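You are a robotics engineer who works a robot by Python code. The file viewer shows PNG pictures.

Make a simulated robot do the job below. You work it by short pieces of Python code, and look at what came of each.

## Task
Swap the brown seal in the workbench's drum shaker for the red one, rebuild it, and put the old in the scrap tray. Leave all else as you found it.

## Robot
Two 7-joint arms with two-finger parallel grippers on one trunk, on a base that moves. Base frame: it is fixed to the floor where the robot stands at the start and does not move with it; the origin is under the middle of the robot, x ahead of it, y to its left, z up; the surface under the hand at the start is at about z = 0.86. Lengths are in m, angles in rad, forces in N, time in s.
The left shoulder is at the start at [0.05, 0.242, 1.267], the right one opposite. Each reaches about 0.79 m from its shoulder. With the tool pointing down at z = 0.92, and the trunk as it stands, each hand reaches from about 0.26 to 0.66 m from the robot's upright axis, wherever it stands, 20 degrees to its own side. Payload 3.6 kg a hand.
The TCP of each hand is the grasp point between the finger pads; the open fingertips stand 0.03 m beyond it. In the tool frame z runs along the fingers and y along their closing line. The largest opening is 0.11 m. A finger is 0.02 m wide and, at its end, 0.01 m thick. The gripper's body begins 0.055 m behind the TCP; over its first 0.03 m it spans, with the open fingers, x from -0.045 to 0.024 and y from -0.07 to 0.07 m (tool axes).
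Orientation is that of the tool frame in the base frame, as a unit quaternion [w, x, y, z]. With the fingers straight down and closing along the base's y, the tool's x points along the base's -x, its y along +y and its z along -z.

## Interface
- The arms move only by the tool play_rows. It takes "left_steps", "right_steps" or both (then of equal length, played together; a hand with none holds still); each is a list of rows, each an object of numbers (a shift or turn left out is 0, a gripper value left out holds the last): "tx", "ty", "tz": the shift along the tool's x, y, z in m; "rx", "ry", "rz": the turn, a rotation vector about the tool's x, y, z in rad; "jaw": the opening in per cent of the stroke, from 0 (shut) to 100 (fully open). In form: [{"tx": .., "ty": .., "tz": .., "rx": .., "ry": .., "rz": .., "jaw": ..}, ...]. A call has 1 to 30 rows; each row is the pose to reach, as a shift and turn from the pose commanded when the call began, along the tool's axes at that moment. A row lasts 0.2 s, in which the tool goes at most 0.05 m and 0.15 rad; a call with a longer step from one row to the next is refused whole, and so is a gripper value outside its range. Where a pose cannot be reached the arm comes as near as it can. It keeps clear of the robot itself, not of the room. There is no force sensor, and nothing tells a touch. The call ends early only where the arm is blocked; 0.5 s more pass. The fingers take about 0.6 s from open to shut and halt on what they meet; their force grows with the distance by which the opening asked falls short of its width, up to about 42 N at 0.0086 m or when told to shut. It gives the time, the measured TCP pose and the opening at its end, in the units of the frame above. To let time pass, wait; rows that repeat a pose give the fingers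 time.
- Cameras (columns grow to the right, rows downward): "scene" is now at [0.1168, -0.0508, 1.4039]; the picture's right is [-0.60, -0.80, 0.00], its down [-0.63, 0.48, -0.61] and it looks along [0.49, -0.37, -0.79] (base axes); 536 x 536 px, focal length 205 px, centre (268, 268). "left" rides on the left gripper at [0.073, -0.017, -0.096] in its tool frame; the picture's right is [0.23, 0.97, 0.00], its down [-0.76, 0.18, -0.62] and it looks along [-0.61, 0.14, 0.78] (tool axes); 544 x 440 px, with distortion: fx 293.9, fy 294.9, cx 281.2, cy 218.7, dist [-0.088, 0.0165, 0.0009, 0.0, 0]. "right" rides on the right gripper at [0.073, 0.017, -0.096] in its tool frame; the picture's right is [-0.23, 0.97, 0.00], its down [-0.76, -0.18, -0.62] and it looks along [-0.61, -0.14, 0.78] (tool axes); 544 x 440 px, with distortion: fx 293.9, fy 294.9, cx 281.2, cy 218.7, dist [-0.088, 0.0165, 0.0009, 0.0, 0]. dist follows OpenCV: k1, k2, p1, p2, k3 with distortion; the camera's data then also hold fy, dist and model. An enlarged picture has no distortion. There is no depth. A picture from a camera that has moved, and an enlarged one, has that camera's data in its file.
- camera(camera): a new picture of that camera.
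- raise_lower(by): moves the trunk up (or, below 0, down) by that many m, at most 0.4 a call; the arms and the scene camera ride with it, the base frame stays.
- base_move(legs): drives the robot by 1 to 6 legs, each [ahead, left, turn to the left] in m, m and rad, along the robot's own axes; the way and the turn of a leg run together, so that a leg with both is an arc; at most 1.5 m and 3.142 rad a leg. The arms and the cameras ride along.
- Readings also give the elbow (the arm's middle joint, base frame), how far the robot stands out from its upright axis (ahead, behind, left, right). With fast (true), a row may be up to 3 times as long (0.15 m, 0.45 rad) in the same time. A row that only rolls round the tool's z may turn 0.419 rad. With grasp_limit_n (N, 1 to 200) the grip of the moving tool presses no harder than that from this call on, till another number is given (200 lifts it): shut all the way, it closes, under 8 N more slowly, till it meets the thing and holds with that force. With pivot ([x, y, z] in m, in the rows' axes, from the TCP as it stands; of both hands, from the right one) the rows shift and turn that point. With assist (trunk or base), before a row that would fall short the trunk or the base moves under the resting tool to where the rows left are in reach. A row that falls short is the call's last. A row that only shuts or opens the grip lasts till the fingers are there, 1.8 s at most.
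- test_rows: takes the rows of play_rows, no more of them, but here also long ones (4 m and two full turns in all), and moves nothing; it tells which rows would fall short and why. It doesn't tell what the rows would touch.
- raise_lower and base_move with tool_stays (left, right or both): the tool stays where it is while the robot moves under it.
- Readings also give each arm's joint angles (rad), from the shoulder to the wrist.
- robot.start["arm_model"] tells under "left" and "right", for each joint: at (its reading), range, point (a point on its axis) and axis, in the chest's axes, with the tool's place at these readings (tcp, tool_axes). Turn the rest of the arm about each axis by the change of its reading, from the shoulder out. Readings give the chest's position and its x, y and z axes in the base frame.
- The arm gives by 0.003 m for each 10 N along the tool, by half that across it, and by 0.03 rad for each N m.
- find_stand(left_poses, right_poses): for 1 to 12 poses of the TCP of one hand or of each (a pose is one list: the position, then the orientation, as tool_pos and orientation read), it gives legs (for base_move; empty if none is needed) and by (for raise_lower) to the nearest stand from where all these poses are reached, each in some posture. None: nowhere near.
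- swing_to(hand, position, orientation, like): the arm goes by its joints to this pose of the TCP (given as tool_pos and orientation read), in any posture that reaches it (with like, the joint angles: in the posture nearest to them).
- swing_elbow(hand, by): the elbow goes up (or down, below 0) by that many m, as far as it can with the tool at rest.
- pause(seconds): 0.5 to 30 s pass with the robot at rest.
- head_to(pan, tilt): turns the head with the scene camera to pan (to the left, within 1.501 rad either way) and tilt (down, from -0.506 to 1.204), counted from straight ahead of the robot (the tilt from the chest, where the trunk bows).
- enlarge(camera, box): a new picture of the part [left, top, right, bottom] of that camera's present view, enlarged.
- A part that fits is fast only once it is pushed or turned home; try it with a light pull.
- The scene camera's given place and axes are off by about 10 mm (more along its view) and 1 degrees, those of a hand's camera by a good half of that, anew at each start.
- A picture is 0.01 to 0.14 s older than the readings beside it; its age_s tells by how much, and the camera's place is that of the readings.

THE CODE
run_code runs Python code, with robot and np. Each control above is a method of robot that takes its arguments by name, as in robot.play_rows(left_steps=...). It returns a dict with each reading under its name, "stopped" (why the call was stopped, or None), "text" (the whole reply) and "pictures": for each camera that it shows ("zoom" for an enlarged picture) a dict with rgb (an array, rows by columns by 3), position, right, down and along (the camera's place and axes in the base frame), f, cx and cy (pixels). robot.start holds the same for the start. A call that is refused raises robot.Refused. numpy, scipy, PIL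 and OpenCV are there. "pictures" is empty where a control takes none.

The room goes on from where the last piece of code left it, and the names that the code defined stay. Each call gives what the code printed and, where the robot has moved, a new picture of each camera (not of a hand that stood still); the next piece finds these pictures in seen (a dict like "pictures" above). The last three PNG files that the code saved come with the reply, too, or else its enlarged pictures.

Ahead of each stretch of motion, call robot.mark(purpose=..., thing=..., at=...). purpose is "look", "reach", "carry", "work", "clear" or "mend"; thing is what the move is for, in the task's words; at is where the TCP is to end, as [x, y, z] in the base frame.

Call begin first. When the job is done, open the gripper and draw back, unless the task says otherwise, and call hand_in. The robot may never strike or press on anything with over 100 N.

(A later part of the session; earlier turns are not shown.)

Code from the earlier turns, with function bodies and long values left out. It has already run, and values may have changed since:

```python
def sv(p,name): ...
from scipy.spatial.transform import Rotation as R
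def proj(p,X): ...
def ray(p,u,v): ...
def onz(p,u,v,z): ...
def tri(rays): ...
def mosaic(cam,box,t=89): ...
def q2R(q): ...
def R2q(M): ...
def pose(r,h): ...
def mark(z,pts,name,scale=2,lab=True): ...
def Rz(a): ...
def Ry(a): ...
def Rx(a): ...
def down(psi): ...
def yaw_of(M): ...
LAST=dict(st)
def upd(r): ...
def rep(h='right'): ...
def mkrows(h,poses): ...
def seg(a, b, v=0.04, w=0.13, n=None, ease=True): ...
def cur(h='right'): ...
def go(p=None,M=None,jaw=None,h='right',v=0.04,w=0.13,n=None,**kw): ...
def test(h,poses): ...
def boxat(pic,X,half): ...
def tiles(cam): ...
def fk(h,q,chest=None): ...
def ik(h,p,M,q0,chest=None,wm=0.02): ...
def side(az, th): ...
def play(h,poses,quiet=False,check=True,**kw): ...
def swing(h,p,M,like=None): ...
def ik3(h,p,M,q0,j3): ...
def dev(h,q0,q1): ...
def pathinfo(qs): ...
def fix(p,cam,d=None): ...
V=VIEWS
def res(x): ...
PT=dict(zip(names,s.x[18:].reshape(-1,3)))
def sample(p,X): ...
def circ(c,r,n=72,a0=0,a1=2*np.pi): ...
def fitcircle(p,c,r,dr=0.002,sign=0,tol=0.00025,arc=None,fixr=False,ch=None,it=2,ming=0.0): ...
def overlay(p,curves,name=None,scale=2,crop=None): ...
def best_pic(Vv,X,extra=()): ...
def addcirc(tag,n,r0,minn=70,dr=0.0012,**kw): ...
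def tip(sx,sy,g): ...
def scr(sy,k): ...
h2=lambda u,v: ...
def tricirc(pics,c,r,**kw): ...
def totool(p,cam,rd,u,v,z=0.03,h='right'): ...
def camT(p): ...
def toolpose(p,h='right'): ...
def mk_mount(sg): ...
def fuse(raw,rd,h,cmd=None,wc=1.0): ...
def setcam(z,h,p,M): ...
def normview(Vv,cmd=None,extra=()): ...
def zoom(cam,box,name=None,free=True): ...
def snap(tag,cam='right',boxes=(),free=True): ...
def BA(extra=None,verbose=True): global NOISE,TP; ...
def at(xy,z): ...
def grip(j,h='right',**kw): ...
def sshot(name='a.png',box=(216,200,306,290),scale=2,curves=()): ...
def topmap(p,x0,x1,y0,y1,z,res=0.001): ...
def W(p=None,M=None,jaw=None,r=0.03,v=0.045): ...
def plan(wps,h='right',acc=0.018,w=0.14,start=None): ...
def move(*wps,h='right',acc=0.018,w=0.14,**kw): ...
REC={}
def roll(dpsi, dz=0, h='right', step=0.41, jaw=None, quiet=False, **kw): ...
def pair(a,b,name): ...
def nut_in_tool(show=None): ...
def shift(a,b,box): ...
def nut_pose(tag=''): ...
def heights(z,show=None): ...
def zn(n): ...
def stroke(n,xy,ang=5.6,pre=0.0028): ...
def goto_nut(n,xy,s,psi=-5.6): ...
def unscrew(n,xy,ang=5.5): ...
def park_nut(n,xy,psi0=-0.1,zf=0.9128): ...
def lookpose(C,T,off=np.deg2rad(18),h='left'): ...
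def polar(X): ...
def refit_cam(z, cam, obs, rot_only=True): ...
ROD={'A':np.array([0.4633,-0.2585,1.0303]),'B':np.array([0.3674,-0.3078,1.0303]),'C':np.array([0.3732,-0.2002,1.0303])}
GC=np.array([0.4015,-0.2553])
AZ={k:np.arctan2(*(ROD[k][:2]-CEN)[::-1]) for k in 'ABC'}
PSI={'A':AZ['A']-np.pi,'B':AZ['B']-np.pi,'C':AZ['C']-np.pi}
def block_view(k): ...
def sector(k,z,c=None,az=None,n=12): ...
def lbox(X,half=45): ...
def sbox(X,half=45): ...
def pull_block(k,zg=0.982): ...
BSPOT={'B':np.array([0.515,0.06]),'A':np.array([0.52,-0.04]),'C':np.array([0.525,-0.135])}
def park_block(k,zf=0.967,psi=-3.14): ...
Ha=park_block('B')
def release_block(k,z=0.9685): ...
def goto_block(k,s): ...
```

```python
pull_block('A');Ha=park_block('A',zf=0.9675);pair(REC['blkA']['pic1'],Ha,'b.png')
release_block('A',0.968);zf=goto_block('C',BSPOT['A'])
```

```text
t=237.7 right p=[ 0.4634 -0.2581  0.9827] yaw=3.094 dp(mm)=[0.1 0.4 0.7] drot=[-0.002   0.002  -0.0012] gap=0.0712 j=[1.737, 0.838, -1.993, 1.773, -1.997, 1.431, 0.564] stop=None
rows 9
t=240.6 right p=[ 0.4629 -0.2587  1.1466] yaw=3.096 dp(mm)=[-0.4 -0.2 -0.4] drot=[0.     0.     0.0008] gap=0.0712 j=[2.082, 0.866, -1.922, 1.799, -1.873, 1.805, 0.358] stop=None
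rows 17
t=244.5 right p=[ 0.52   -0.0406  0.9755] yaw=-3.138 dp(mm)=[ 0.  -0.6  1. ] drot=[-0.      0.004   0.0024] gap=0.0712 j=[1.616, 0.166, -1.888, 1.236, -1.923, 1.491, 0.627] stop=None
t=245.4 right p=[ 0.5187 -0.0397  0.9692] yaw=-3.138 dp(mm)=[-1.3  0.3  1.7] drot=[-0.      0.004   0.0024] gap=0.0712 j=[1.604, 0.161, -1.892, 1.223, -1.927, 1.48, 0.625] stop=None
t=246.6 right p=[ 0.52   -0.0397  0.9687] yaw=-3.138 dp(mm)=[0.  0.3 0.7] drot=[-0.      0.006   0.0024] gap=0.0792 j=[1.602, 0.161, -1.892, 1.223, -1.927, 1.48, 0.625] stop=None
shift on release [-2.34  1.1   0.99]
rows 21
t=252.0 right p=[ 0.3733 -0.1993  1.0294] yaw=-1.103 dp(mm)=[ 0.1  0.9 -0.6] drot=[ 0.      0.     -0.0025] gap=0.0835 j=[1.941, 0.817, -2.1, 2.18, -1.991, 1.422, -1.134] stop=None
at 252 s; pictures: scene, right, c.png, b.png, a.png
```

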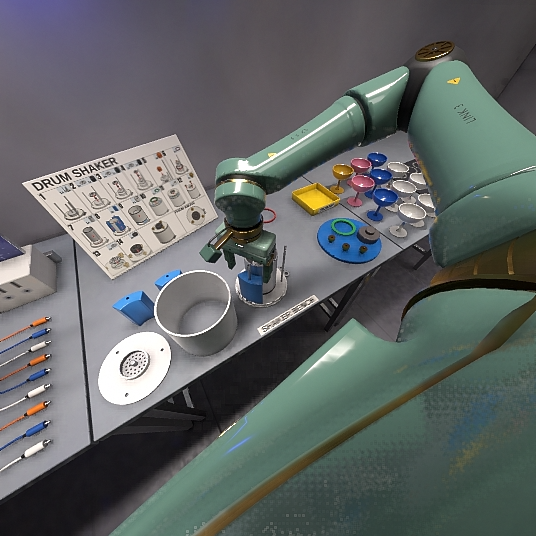

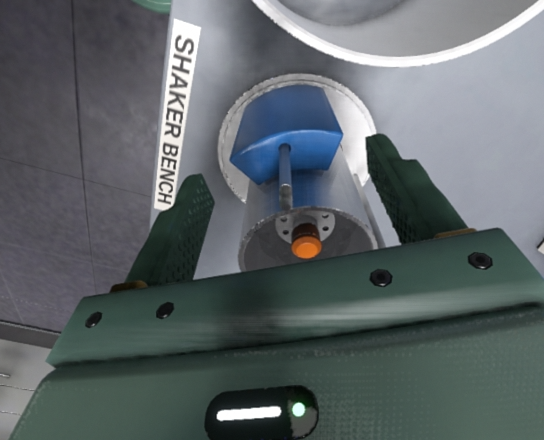

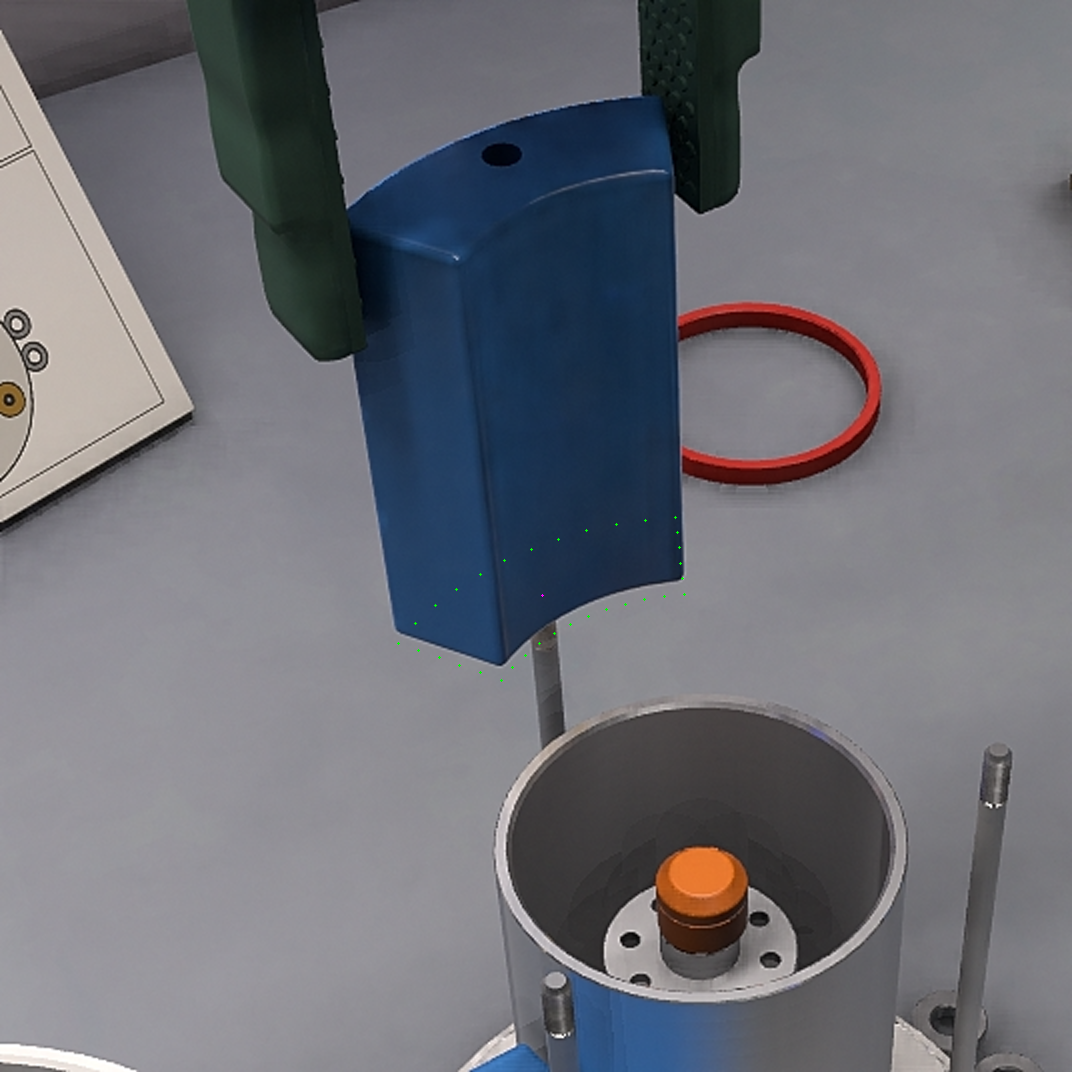

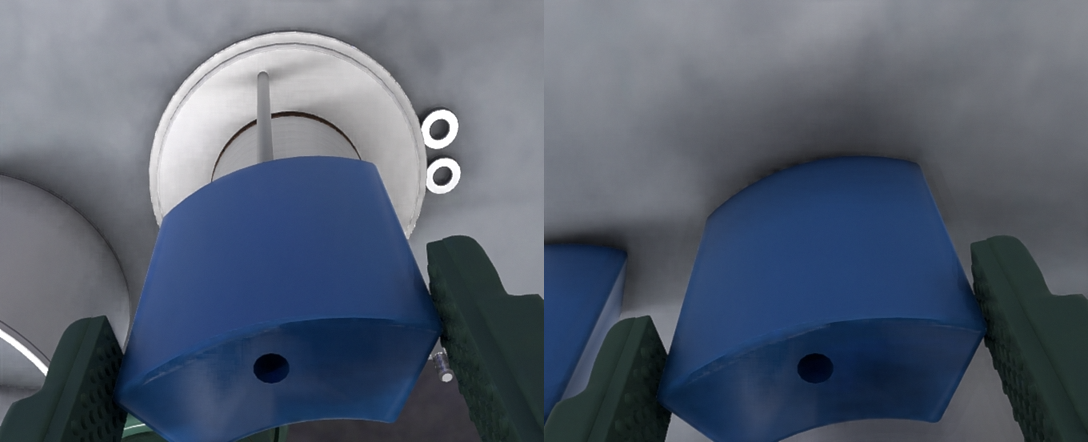

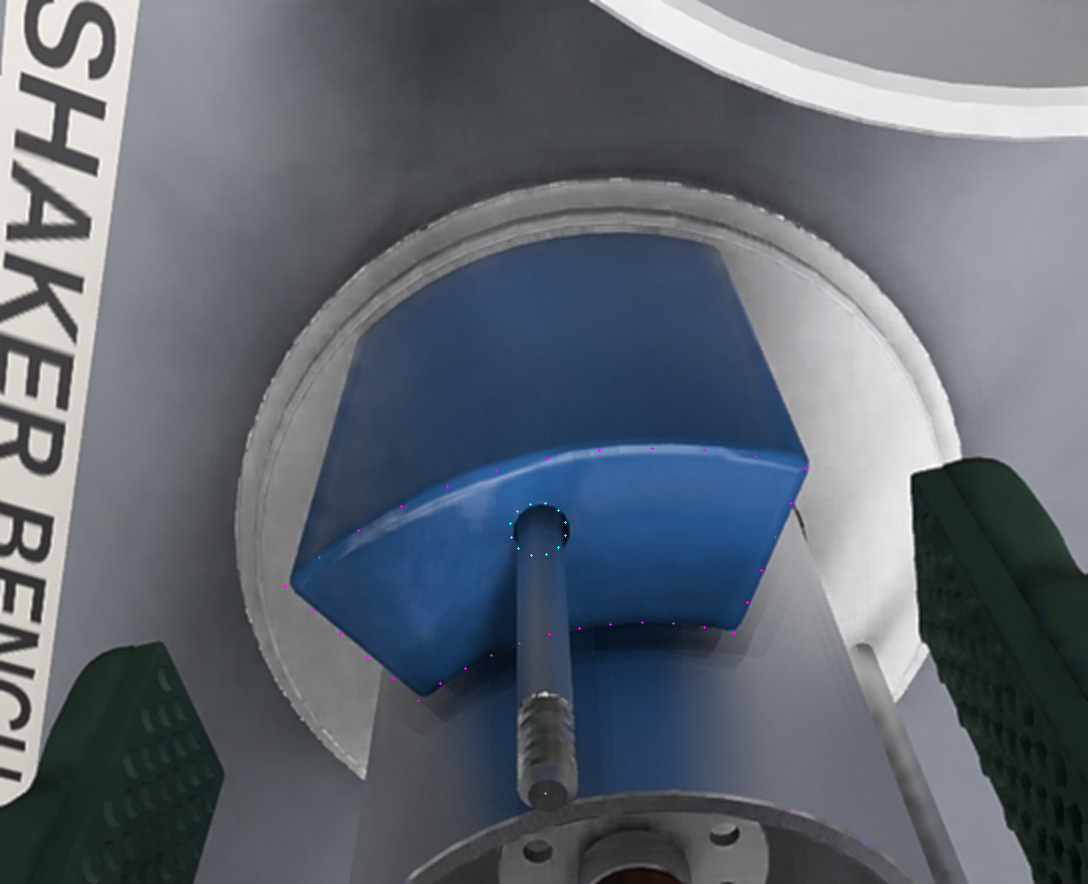

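```python
pull_block('C');Ha=park_block('C',zf=0.9675);pair(REC['blkC']['pic1'],Ha,'b.png')
release_block('C',0.968)
s=BSPOT['C'];robot.mark(purpose='reach',thing='inner tube',at=list(at(GC,1.005)))
move(W(at(s,1.01),v=0.03,r=0),W(at(s,1.09),r=0.035),W(at(GC,1.09),down(-3.195),93,r=0.015),W(at(GC,1.055),v=0.025))
Vv=snap('r11','right',[[150,10,430,237]]);zf=fix(Vv['zs'][-1],'right');Zq=zoom('scene',[216,215,306,305]);zs=fix(Zq,'scene')
tricirc([zf,zs],at(GC,1.008),.0445,dr=0.001);tricirc([zf,zs],at(GC,1.008),.042,dr=0.001);print(fitcircle(zf,at(GC,1.008),.042,dr=0.001))
overlay(zf,[circ(at(GC,1.008),.0447),circ(at(GC,1.008),.042),[ROD[k] for k in 'ABC']],'a.png');overlay(zs,[circ(at(GC,1.008),.0447),circ(at(GC,.872),.0447),circ(at(GC,.880),.0447)],'c.png');
```

```text
t=254.3 right p=[ 0.3731 -0.1997  0.9825] yaw=-1.101 dp(mm)=[-0.1  0.5  0.5] drot=[-0.001  -0.0017 -0.0008] gap=0.0714 j=[1.824, 0.789, -2.135, 2.131, -2.082, 1.339, -1.079] stop=None
rows 9
t=256.6 right p=[ 0.3737 -0.2003  1.1474] yaw=-1.101 dp(mm)=[ 0.5 -0.1  0.4] drot=[ 0.      0.     -0.0008] gap=0.0714 j=[2.201, 0.848, -1.983, 2.166, -1.768, 1.663, -1.326] stop=None
rows 23
t=261.5 right p=[ 0.5255 -0.1352  0.9749] yaw=-3.134 dp(mm)=[ 0.5 -0.2  0.4] drot=[-0.002  -0.      0.0064] gap=0.0714 j=[1.702, 0.405, -1.972, 1.403, -1.871, 1.424, 0.557] stop=None
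t=262.6 right p=[ 0.5256 -0.1346  0.9689] yaw=3.140 dp(mm)=[0.6 0.4 1.4] drot=[-0.002   0.002  -0.0036] gap=0.0714 j=[1.686, 0.401, -1.972, 1.391, -1.871, 1.414, 0.56] stop=None
t=263.5 right p=[ 0.5251 -0.1355  0.9683] yaw=-3.142 dp(mm)=[ 0.1 -0.5  0.3] drot=[-0.      0.002  -0.0016] gap=0.0792 j=[1.686, 0.405, -1.972, 1.396, -1.873, 1.412, 0.564] stop=None
shift on release [-2.67  2.71  0.99]
rows 12
t=266.5 right p=[ 0.402  -0.2547  1.0563] yaw=3.086 dp(mm)=[0.5 0.6 1.3] drot=[ 0.      0.     -0.0026] gap=0.1022 j=[1.983, 0.979, -2.032, 2.094, -1.97, 1.573, 0.656] stop=None
[ 0.4013 -0.2553  1.0081] r [43.65 43.63] n [113, 92] e [0. 0.]
[ 0.4013 -0.2552  1.0081] r [41.24 41.29] n [120, 106] e [0.1 0.1]
(array([ 0.4012, -0.2552,  1.008 ]), np.float64(0.04127109241221393), 120)
at 267 s; pictures: scene, right, b.png, a.png, c.png
```

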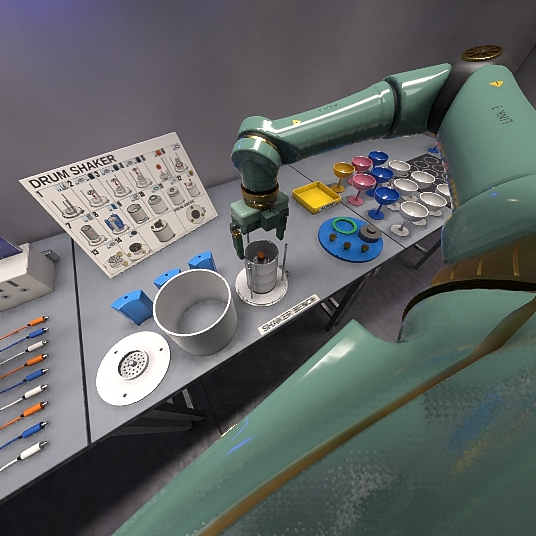

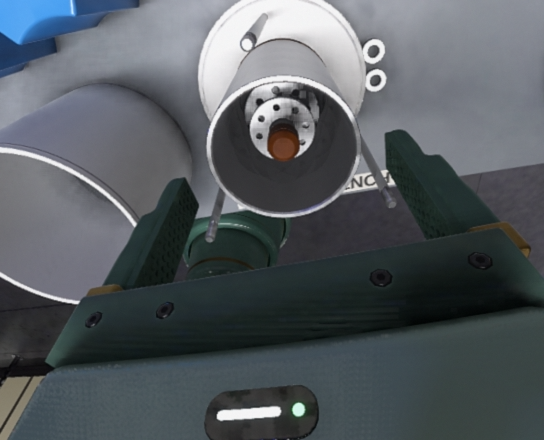

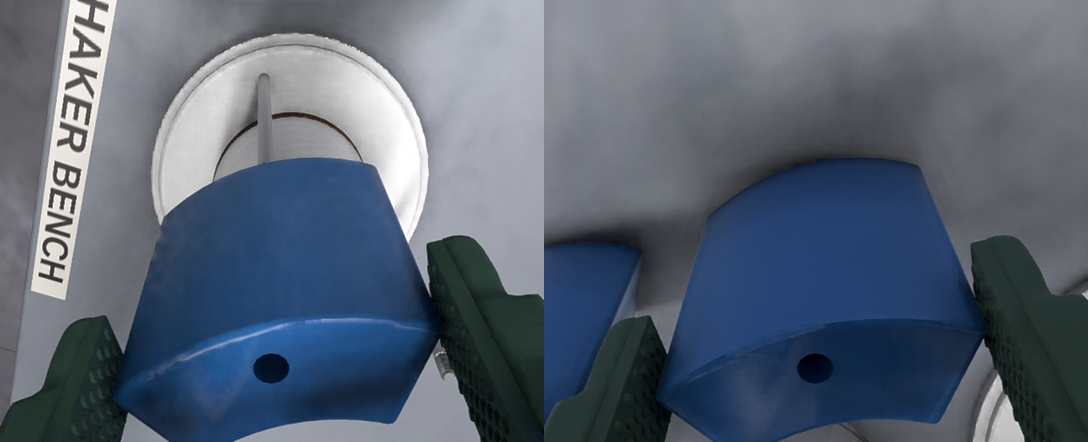

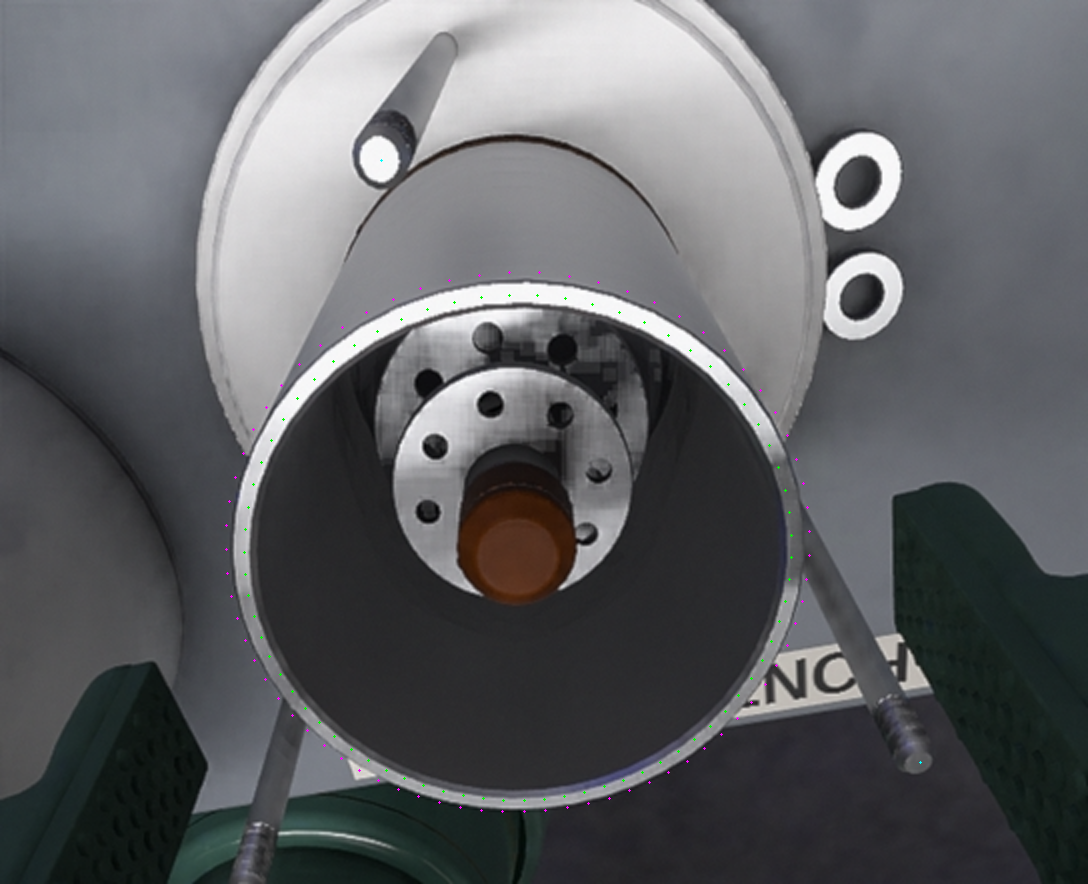

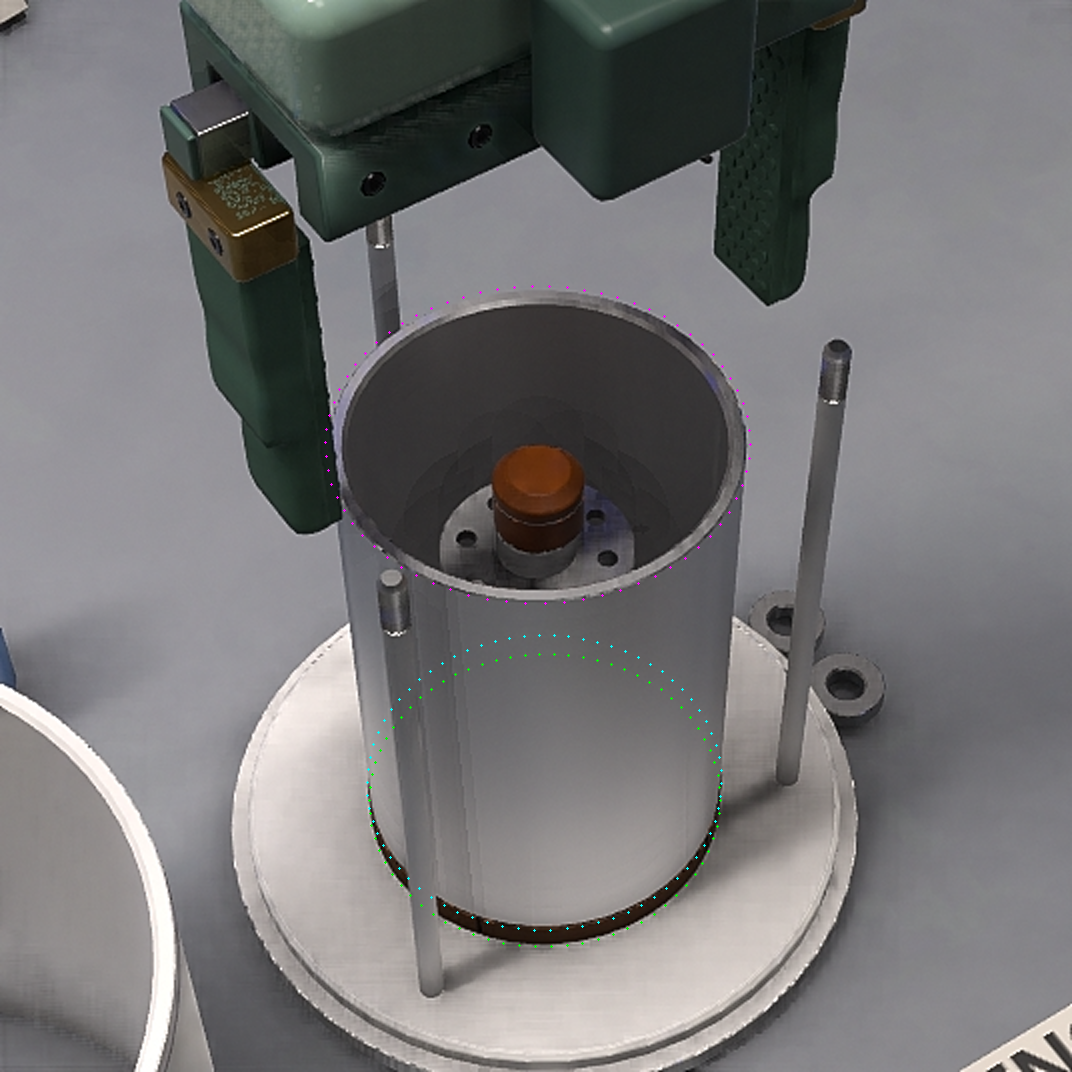

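```python
GT=np.array([0.4013,-0.2553])
go(at(GT,1.000),jaw=90,v=0.025,quiet=True);grip(0,grasp_limit_n=30)
REC['tube']=dict(src=cur()[:2],pic0=zoom('right',[140,60,440,303]))
d=np.array([0.555,-0.262]);robot.mark(purpose='carry',thing='inner tube',at=list(at(d,0.978)))
move(W(at(GT,1.02),v=0.007,r=0),W(at(GT,1.165),v=0.03),acc=0.014)
REC['tube']['pic1']=zoom('right',[140,60,440,303]);pair(REC['tube']['pic0'],REC['tube']['pic1'],'a.png')
Zq=sshot('b.png',(220,222,305,307))
```

```text
t=268.9 right p=[ 0.4019 -0.2558  1.0011] yaw=3.086 dp(mm)=[ 0.6 -0.5  1.1] drot=[ 0.0001  0.002  -0.0026] gap=0.0878 j=[1.88, 0.951, -2.089, 2.066, -2.028, 1.44, 0.733] stop=None
rows 10
t=271.3 right p=[ 0.4019 -0.2554  1.1657] yaw=3.084 dp(mm)=[ 0.6 -0.1  0.7] drot=[ 0.0022  0.0059 -0.0046] gap=0.0878 j=[2.25, 0.967, -1.976, 2.044, -1.81, 1.829, 0.478] stop=None
at 271 s; pictures: scene, right, a.png, b.png
```

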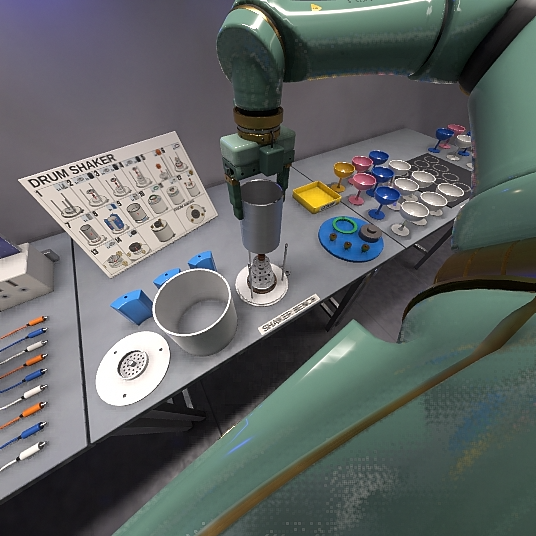

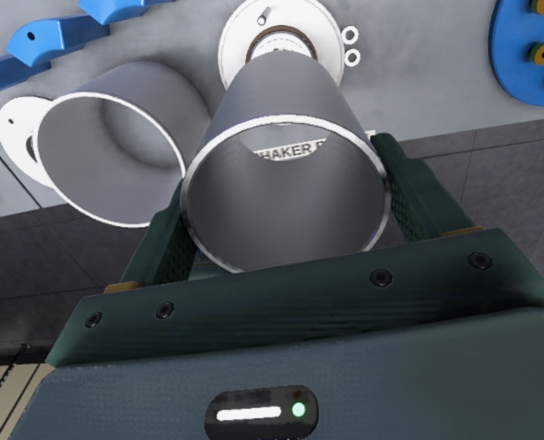

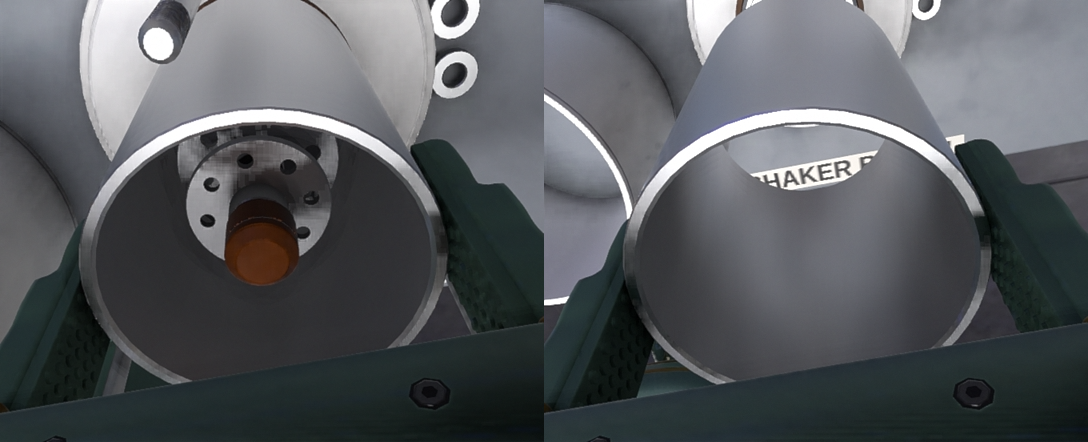

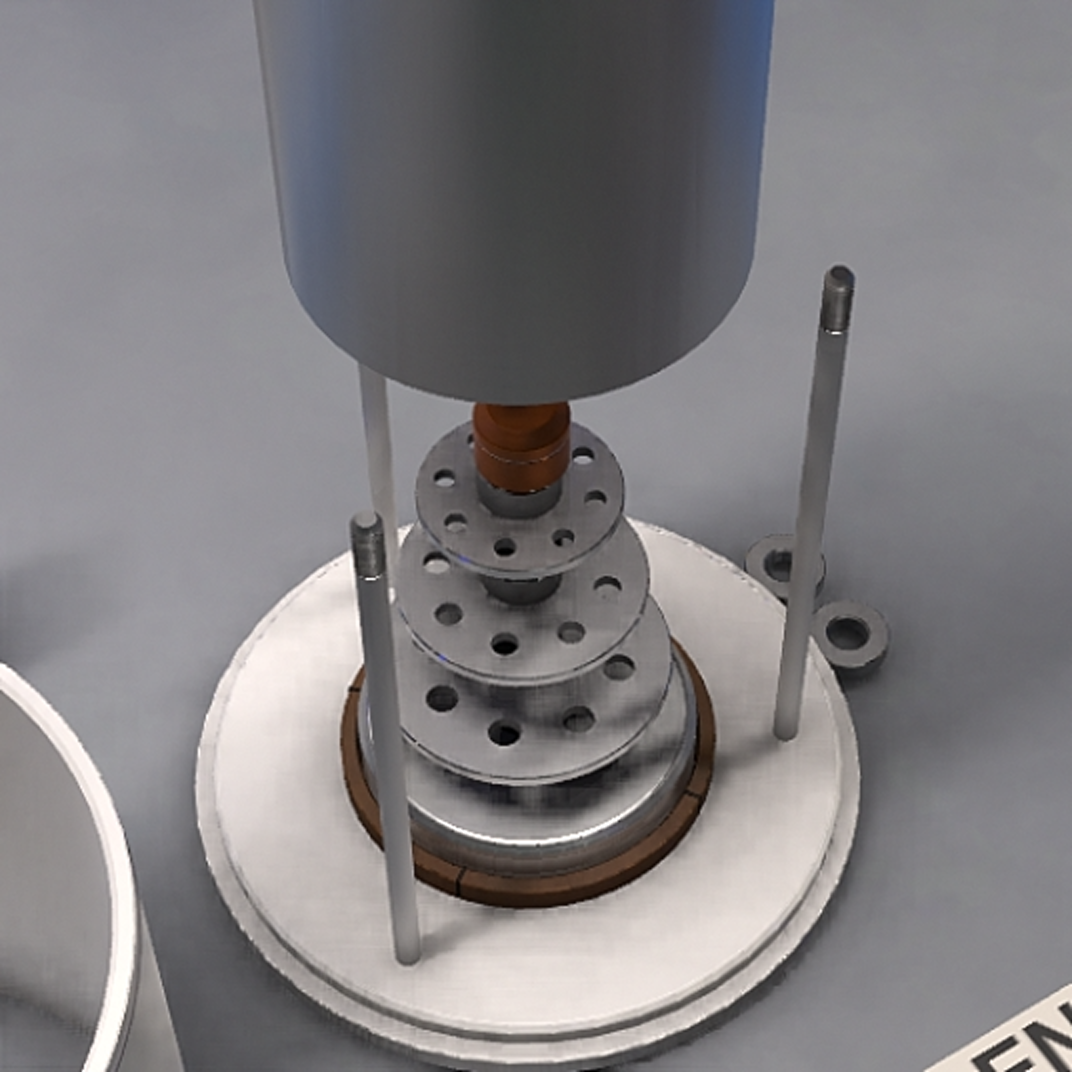

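```python
snap('s12','scene',[[220,222,305,307]]);H12=zoom('right',[190,0,370,146])
move(W(at(d,1.165),r=0.025,v=0.035),W(at(d,1.0),v=0.04,r=0),W(at(d,0.985),v=0.01),acc=0.014)
go(at(d,0.977),v=0.004);Ha=zoom('right',[140,60,440,303]);pair(REC['tube']['pic1'],Ha,'a.png')
Zq=sshot('b.png',(220,222,305,307))
```

```text
rows 14
t=274.7 right p=[ 0.5551 -0.2631  0.9851] yaw=3.086 dp(mm)=[ 0.1 -1.1  0.1] drot=[ 0.0021  0.0039 -0.0026] gap=0.0878 j=[1.714, 0.621, -1.986, 1.297, -1.827, 1.445, 0.276] stop=None
t=275.7 right p=[ 0.5554 -0.2625  0.9791] yaw=3.086 dp(mm)=[ 0.4 -0.5  2.1] drot=[ 0.0001  0.002  -0.0026] gap=0.0878 j=[1.7, 0.616, -1.986, 1.29, -1.829, 1.433, 0.283] stop=None
at 276 s; pictures: scene, right, a.png, b.png
```

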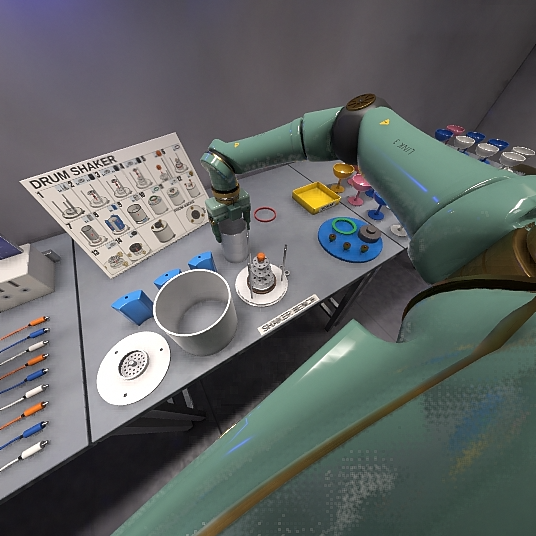

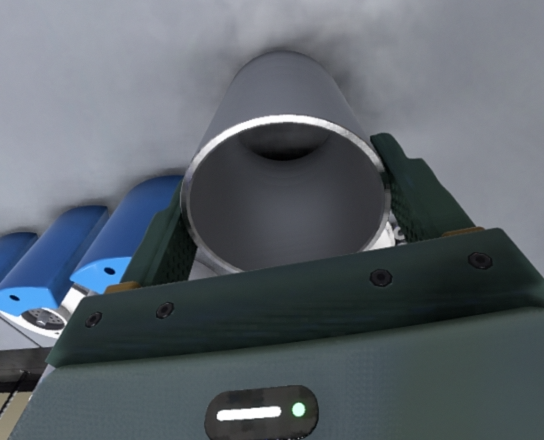

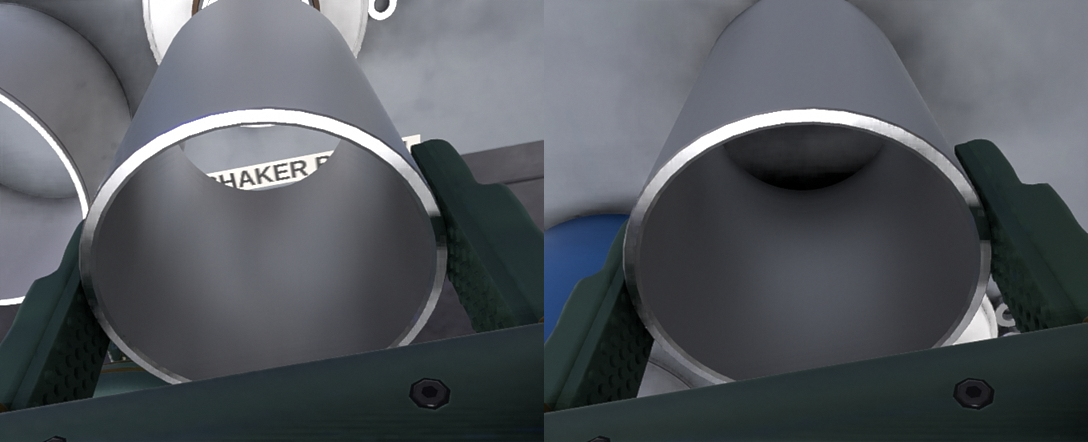

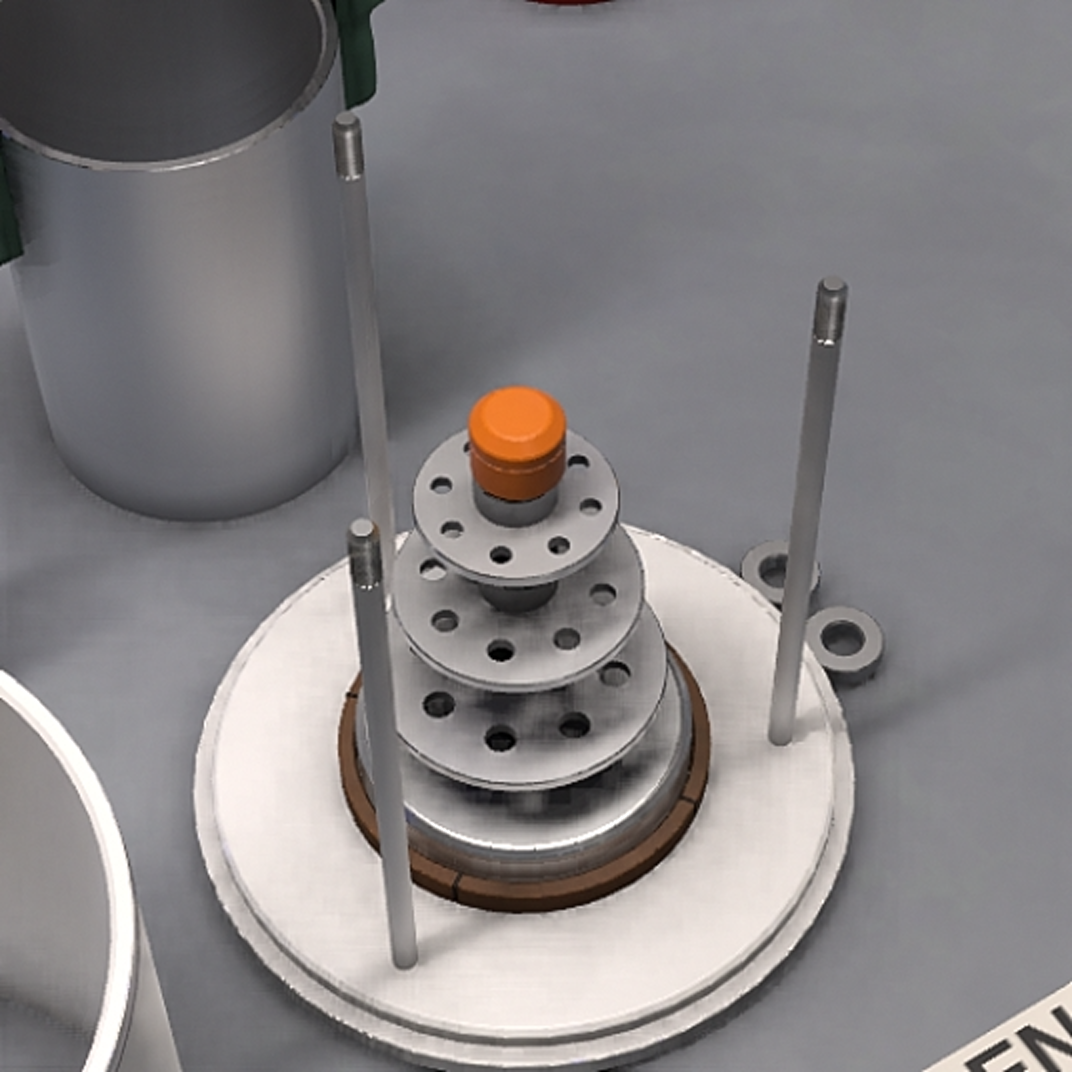

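```python
robot.mark(purpose='clear',thing='inner tube',at=list(at(d,1.06)))
a=cur();play('right',[(at(d,.9783),a[1],82),(at(d,.9783),a[1],90),(at(d,.9783),a[1],90)],check=False)
REC['tube']['dst']=cur()[:2];Hb=zoom('right',[140,60,440,303]);print(shift(Ha,Hb,(150,95,380,160)))
zs=refit_cam(Zq,'scene',[(ROD['A'],h2(347,119)),(ROD['B'],h2(833,284)),(ROD['C'],h2(362,526)),(PT['e1'],h2(845,638))])
for k,uv in(('B',(780,737)),('C',(404,960))):
    o,dd=ray(zs,*h2(*uv));t=((ROD[k][:2]-o[:2])@dd[:2])/(dd[:2]@dd[:2]);print(k,o+dd*t)
for z,r in((.880,.0445),(.880,.041),(.872,.0735),(.865,.080),(.892,.039)):print(z,r,fitcircle(zs,at(GT,z),r,dr=0.002))
overlay(zs,[circ(at(GT,.880),.045,120),circ(at(GT,.872),.045,120),circ(at(GT,.892),.040,120),circ(at(GT,.872),.0735,120)],'a.png')
def gripper_pts():
    P=[]
    for z in(-.055,-.065,-.085):
        P+=[[x,y,z] for x in(-.024,.024) for y in(-.065,.065)]
    return P
pp,MM=cur()[:2]
Zg=zoom('scene',[190,170,280,260]);Lg=zoom('left',lbox(pp+[0,0,.05],55))
box=[pp+MM@np.array([x,y,z]) for x in(-.045,) for y in(-.02,0,.02) for z in(-.055,-.065,-.075,-.085,-.095)]
overlay(fix(Zg,'scene'),[box,[pp+MM@np.array(q) for q in gripper_pts()]],'b.png');overlay(fix(Lg,'left'),[box,[pp+MM@np.array(q) for q in gripper_pts()]],'c.png');
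```

```text
t=276.4 right p=[ 0.555  -0.261   0.9783] yaw=3.086 dp(mm)=[0. 1. 0.] drot=[ 0.0001  0.004  -0.0026] gap=0.0988 j=[1.702, 0.616, -1.986, 1.292, -1.831, 1.435, 0.284] stop=None
[ 3.39 -2.42  0.99]
refit [ 2.5  1.1 -1.1  2.1 -4.1 -0.6] [-0.   0.3  0.5 -0.2 -0.2 -0.  -0.3 -0.2]
B [ 0.3677 -0.3075  0.8726]
C [ 0.3734 -0.1998  0.8715]
0.88 0.0445 (array([ 0.4017, -0.2553,  0.88  ]), np.float64(0.044659915753635884), 78)
0.88 0.041 (array([ 0.4017, -0.2553,  0.88  ]), np.float64(0.04095287627247124), 58)
0.872 0.0735 (array([ 0.4008, -0.2546,  0.872 ]), np.float64(0.07504616554496875), 80)
0.865 0.08 (array([ 0.4024, -0.2556,  0.865 ]), np.float64(0.08043758234811263), 93)
0.892 0.039 (array([ 0.4012, -0.2558,  0.892 ]), np.float64(0.03902187384626427), 54)
at 276 s; pictures: scene, right, a.png, b.png, c.png
```

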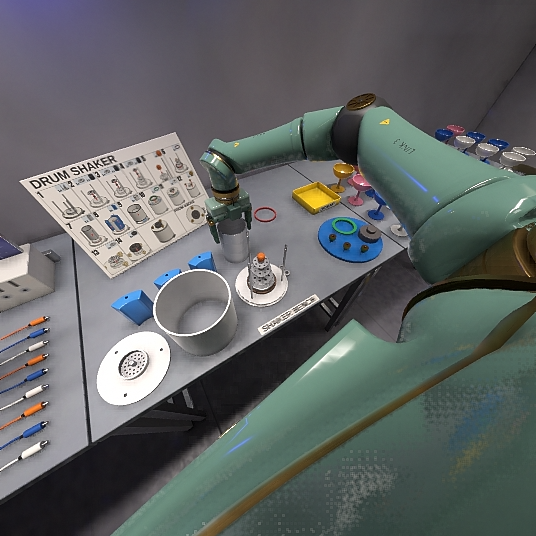

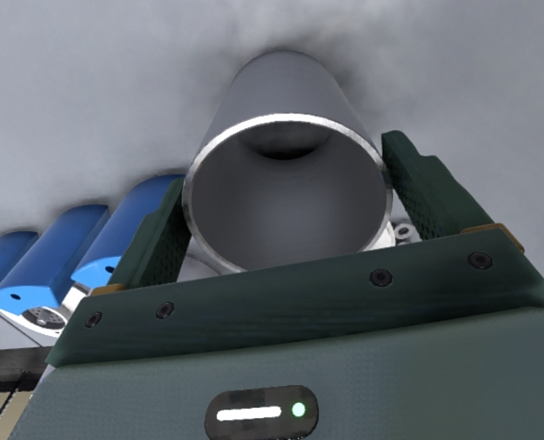

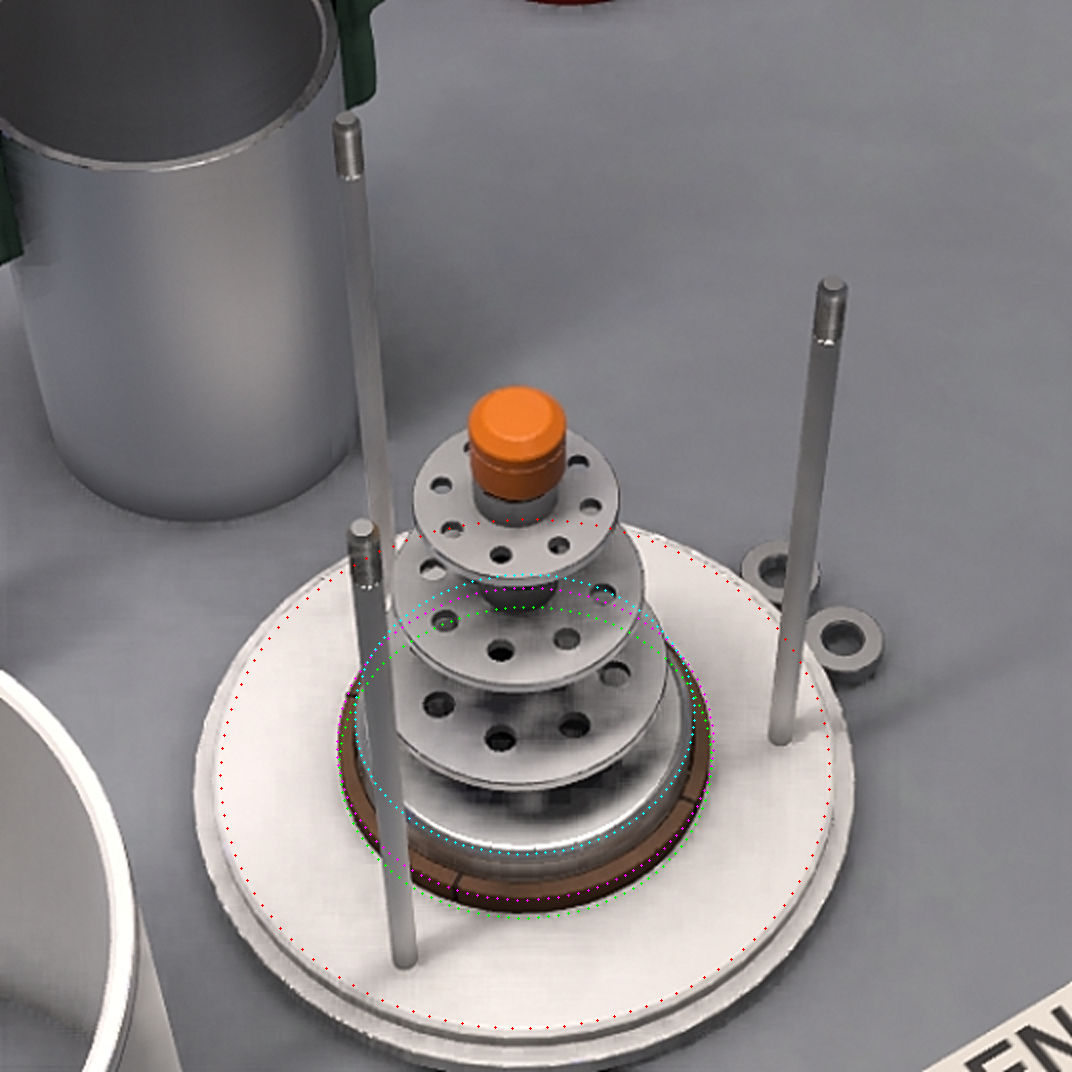

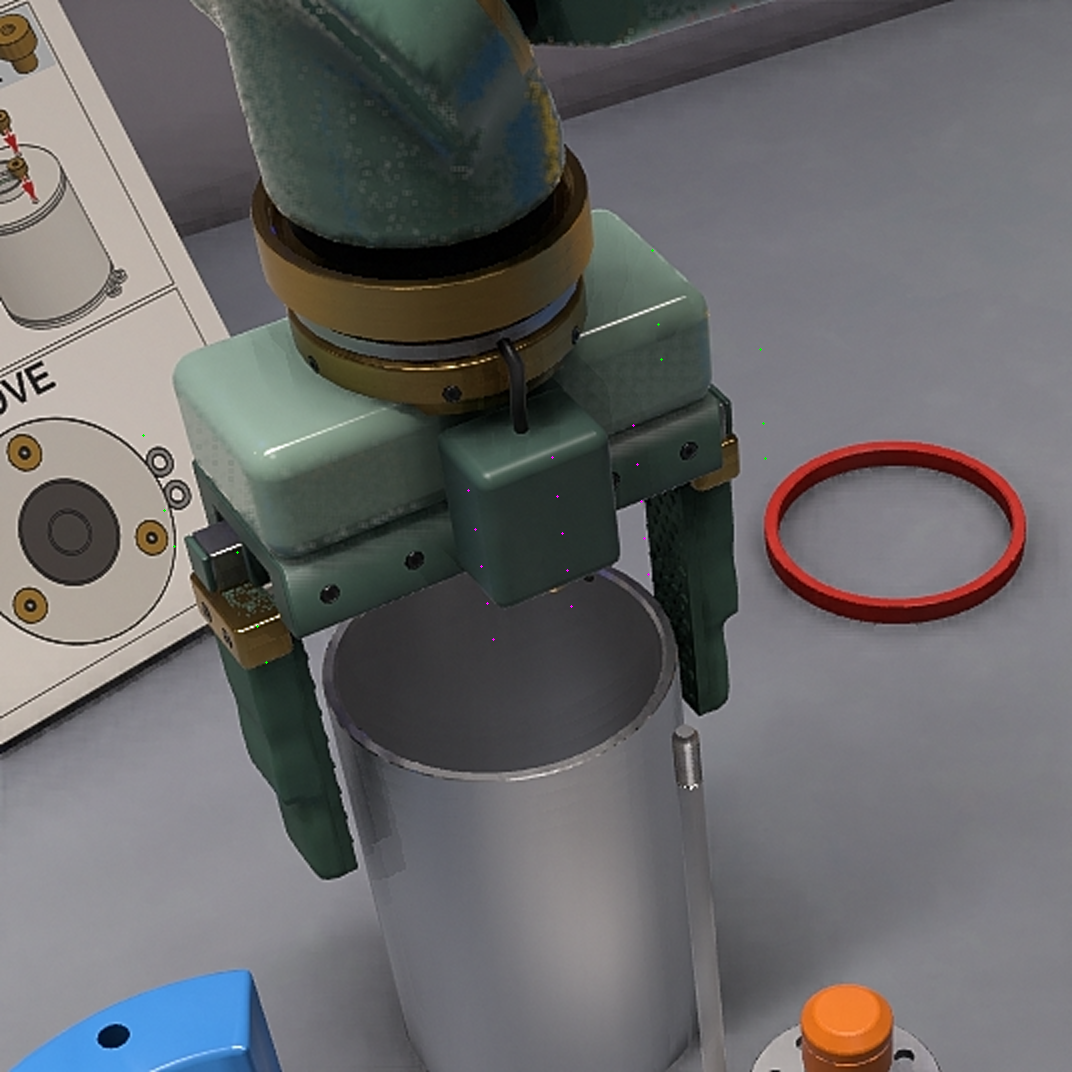

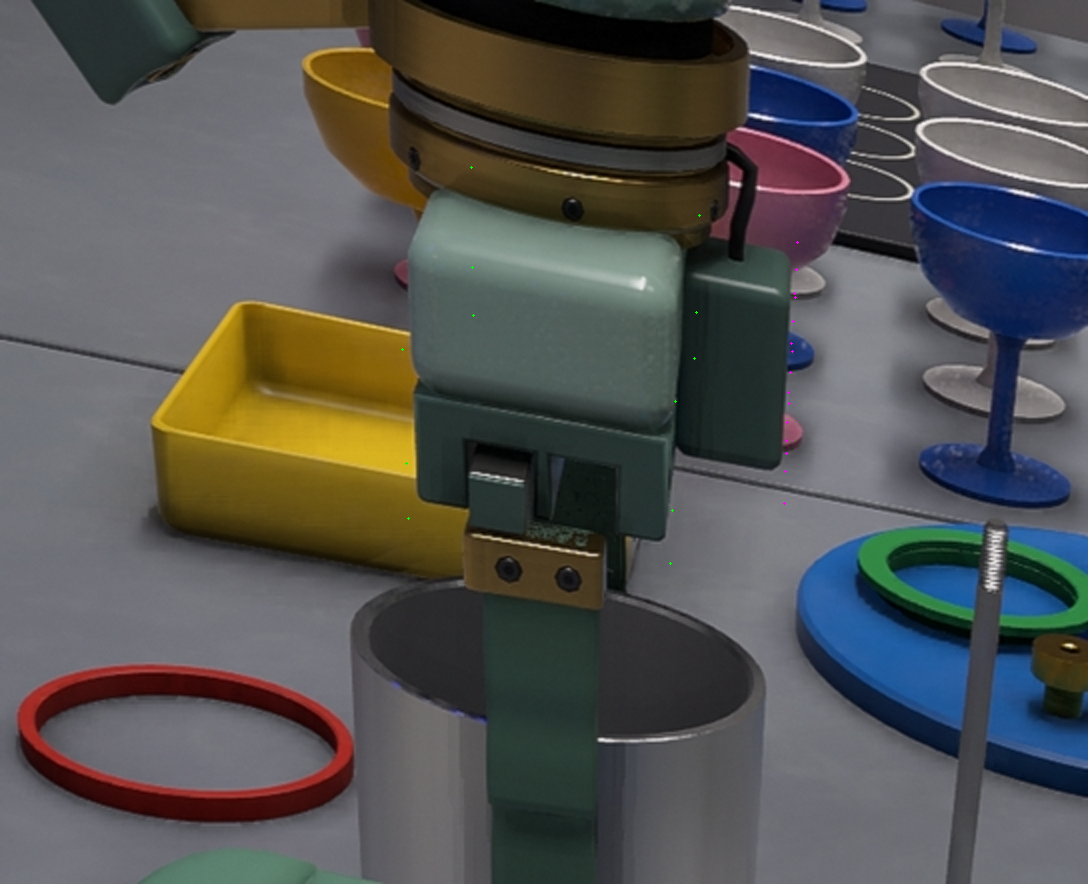

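```python
TH=np.deg2rad(25)
def ringpose(c,zb,az,th=TH,delta=0.002,h0=0.002):
    M=side(az,th);u=np.array([np.cos(az),np.sin(az),0])
    corner=at(c,zb+h0)+u*delta
    return corner-M@np.array([-0.0097,0,0.03]),M
qn=np.array(LAST['right_joint angles'])
AZS=AZ['B']+np.pi+np.deg2rad(30);print(np.rad2deg(AZS))
p,M=ringpose(GT,.872,AZS);q0_=np.array([0.5,1.2,-0.9,1.6,-0.8,1.3,-2.])
for dz in(0,0.17):
    q,e,mg,pts=ik('right',p+[0,0,dz],M,q0_);print(p,q.round(2),round(e,4),mg.min().round(2),pts[3].round(2),pts[5].round(2))
RED=np.array([0.6625,-0.467])
for azd in(-20,0,10,20,30,45):
    p,M=ringpose(RED,.858,np.deg2rad(azd))
    q,e,mg,pts=ik('right',p,M,np.array([0.8,0.7,-1.2,0.8,-0.2,0.7,-2.]));print(azd,q.round(2),round(e,4),mg.min().round(2),pts[3].round(2),pts[5].round(2))
# camera body corner in the tool frame
zl=fix(Lg,'left');pp,MM=cur()[:2]
for uv in((110,103),(232,38),(778,466),(420,500),(660,540)):
    o,dd=ray(zl,*h2(*uv));o=MM.T@(o-pp);dd=MM.T@dd
    print(uv,[np.round((o+dd*(y-o[1])/dd[1])*1000,1) for y in(-.055,-.016,0,0.017,0.035)])
```

```text
86.93919677908836
[ 0.4002 -0.2764  0.8955] [ 0.37  0.96 -0.65  1.42 -1.3   1.39 -2.17] 0.0 0.83 [ 0.13 -0.49  1.09] [ 0.39 -0.45  0.98]
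[ 0.4002 -0.2764  0.8955] [ 0.46  1.25 -0.52  1.81 -1.16  1.35 -1.81] 0.0 0.7 [ 0.12 -0.53  1.17] [ 0.39 -0.45  1.15]
-20 [ 0.8   0.74 -1.07  1.03 -0.14 -0.61 -1.34] 0.0 1.0 [ 0.22 -0.43  1.09] [ 0.48 -0.4   0.96]
0 [ 0.79  0.81 -1.05  0.91 -0.88 -0.04 -1.02] 0.0 0.88 [ 0.21 -0.45  1.1 ] [ 0.47 -0.47  0.96]
10 [ 0.7   0.68 -0.58  0.74 -1.1   0.41 -1.48] 0.0 0.7 [ 0.22 -0.43  1.07] [ 0.47 -0.5   0.96]
20 [ 0.9   0.58 -0.5   0.3  -1.14  0.85 -1.96] 0.0002 0.26 [ 0.26 -0.4   1.1 ] [ 0.48 -0.53  0.96]
30 [ 1.    0.61 -1.04  0.2  -0.69  0.99 -2.13] 0.0155 0.16 [ 0.27 -0.4   1.11] [ 0.48 -0.55  0.97]
45 [ 1.03  0.63 -1.    0.19 -0.9   1.17 -2.22] 0.039 0.16 [ 0.28 -0.41  1.12] [ 0.48 -0.56  0.99]
(110, 103) [array([  71.6,  -55. , -113.2]), array([  79.4,  -16. , -103.3]), array([ 82.6,   0. , -99.3]), array([ 86.,  17., -95.]), array([ 89.6,  35. , -90.4])]
(232, 38) [array([  51.2,  -55. , -127.3]), array([  57.5,  -16. , -118.4]), array([  60.2,    0. , -114.8]), array([  62.9,   17. , -110.9]), array([  65.9,   35. , -106.8])]
(778, 466) [array([-43.3, -55. , -73.5]), array([-43.5, -16. , -60.9]), array([-43.6,   0. , -55.7]), array([-43.7,  17. , -50.2]), array([-43.7,  35. , -44.4])]
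(420, 500) [array([ 22.8, -55. , -55.1]), array([ 27.2, -16. , -41.2]), array([ 29. ,   0. , -35.5]), array([ 31. ,  17. , -29.4]), array([ 33.,  35., -23.])]
(660, 540) [array([-21.6, -55. , -55.5]), array([-20.3, -16. , -41.6]), array([-19.8,   0. , -35.9]), array([-19.2,  17. , -29.8]), array([-18.6,  35. , -23.4])]
at 276 s; pictures: none, as the robot has not moved
```

```python
PS,MS=ringpose(GT,.872,AZS);uS=np.array([np.cos(AZS),np.sin(AZS),0])
def slerp(A,B,s): return R.from_rotvec(R.from_matrix(B@A.T).as_rotvec()*s).as_matrix()@A
pre=PS-0.085*uS+[0,0,0.03]
robot.mark(purpose='reach',thing='brown seal',at=list(PS))
M0=cur()[1]
wps=[W(at(d,1.025),v=0.03,r=0),W(at(d,1.06),r=0.025),W([0.48,-0.41,1.02],slerp(M0,MS,0.5),87,r=0.06),W(pre-0.025*uS+[0,0,0.01],slerp(M0,MS,0.95),r=0.02),W(pre,MS,v=0.02)]
ps=plan(wps,w=0.148);print(len(ps));test('right',ps)
move(*wps,w=0.148);print(LAST['right_elbow'])
Vv=snap('r13','right',[[130,40,440,291]]);zf=fix(Vv['zs'][-1],'right')
def rodline(k): return [at(ROD[k],z) for z in np.linspace(.872,1.03,30)]
overlay(zf,[circ(at(GT,.880),.0447),circ(at(GT,.872),.0447),rodline('A'),rodline('B'),rodline('C')],'a.png');sshot('b.png',(220,190,340,310));
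```

```text
18
every row is in reach
rows 18
t=280.5 right p=[ 0.395  -0.3604  0.927 ] yaw=-1.625 dp(mm)=[-0.6  0.8  1.5] drot=[ 0.0051  0.0023 -0.0004] gap=0.0956 j=[1.155, 1.218, -1.791, 1.297, -0.639, 1.405, -2.599] stop=None
[0.1638, -0.5238, 1.1935]
at 280 s; pictures: scene, right, a.png, b.png
```

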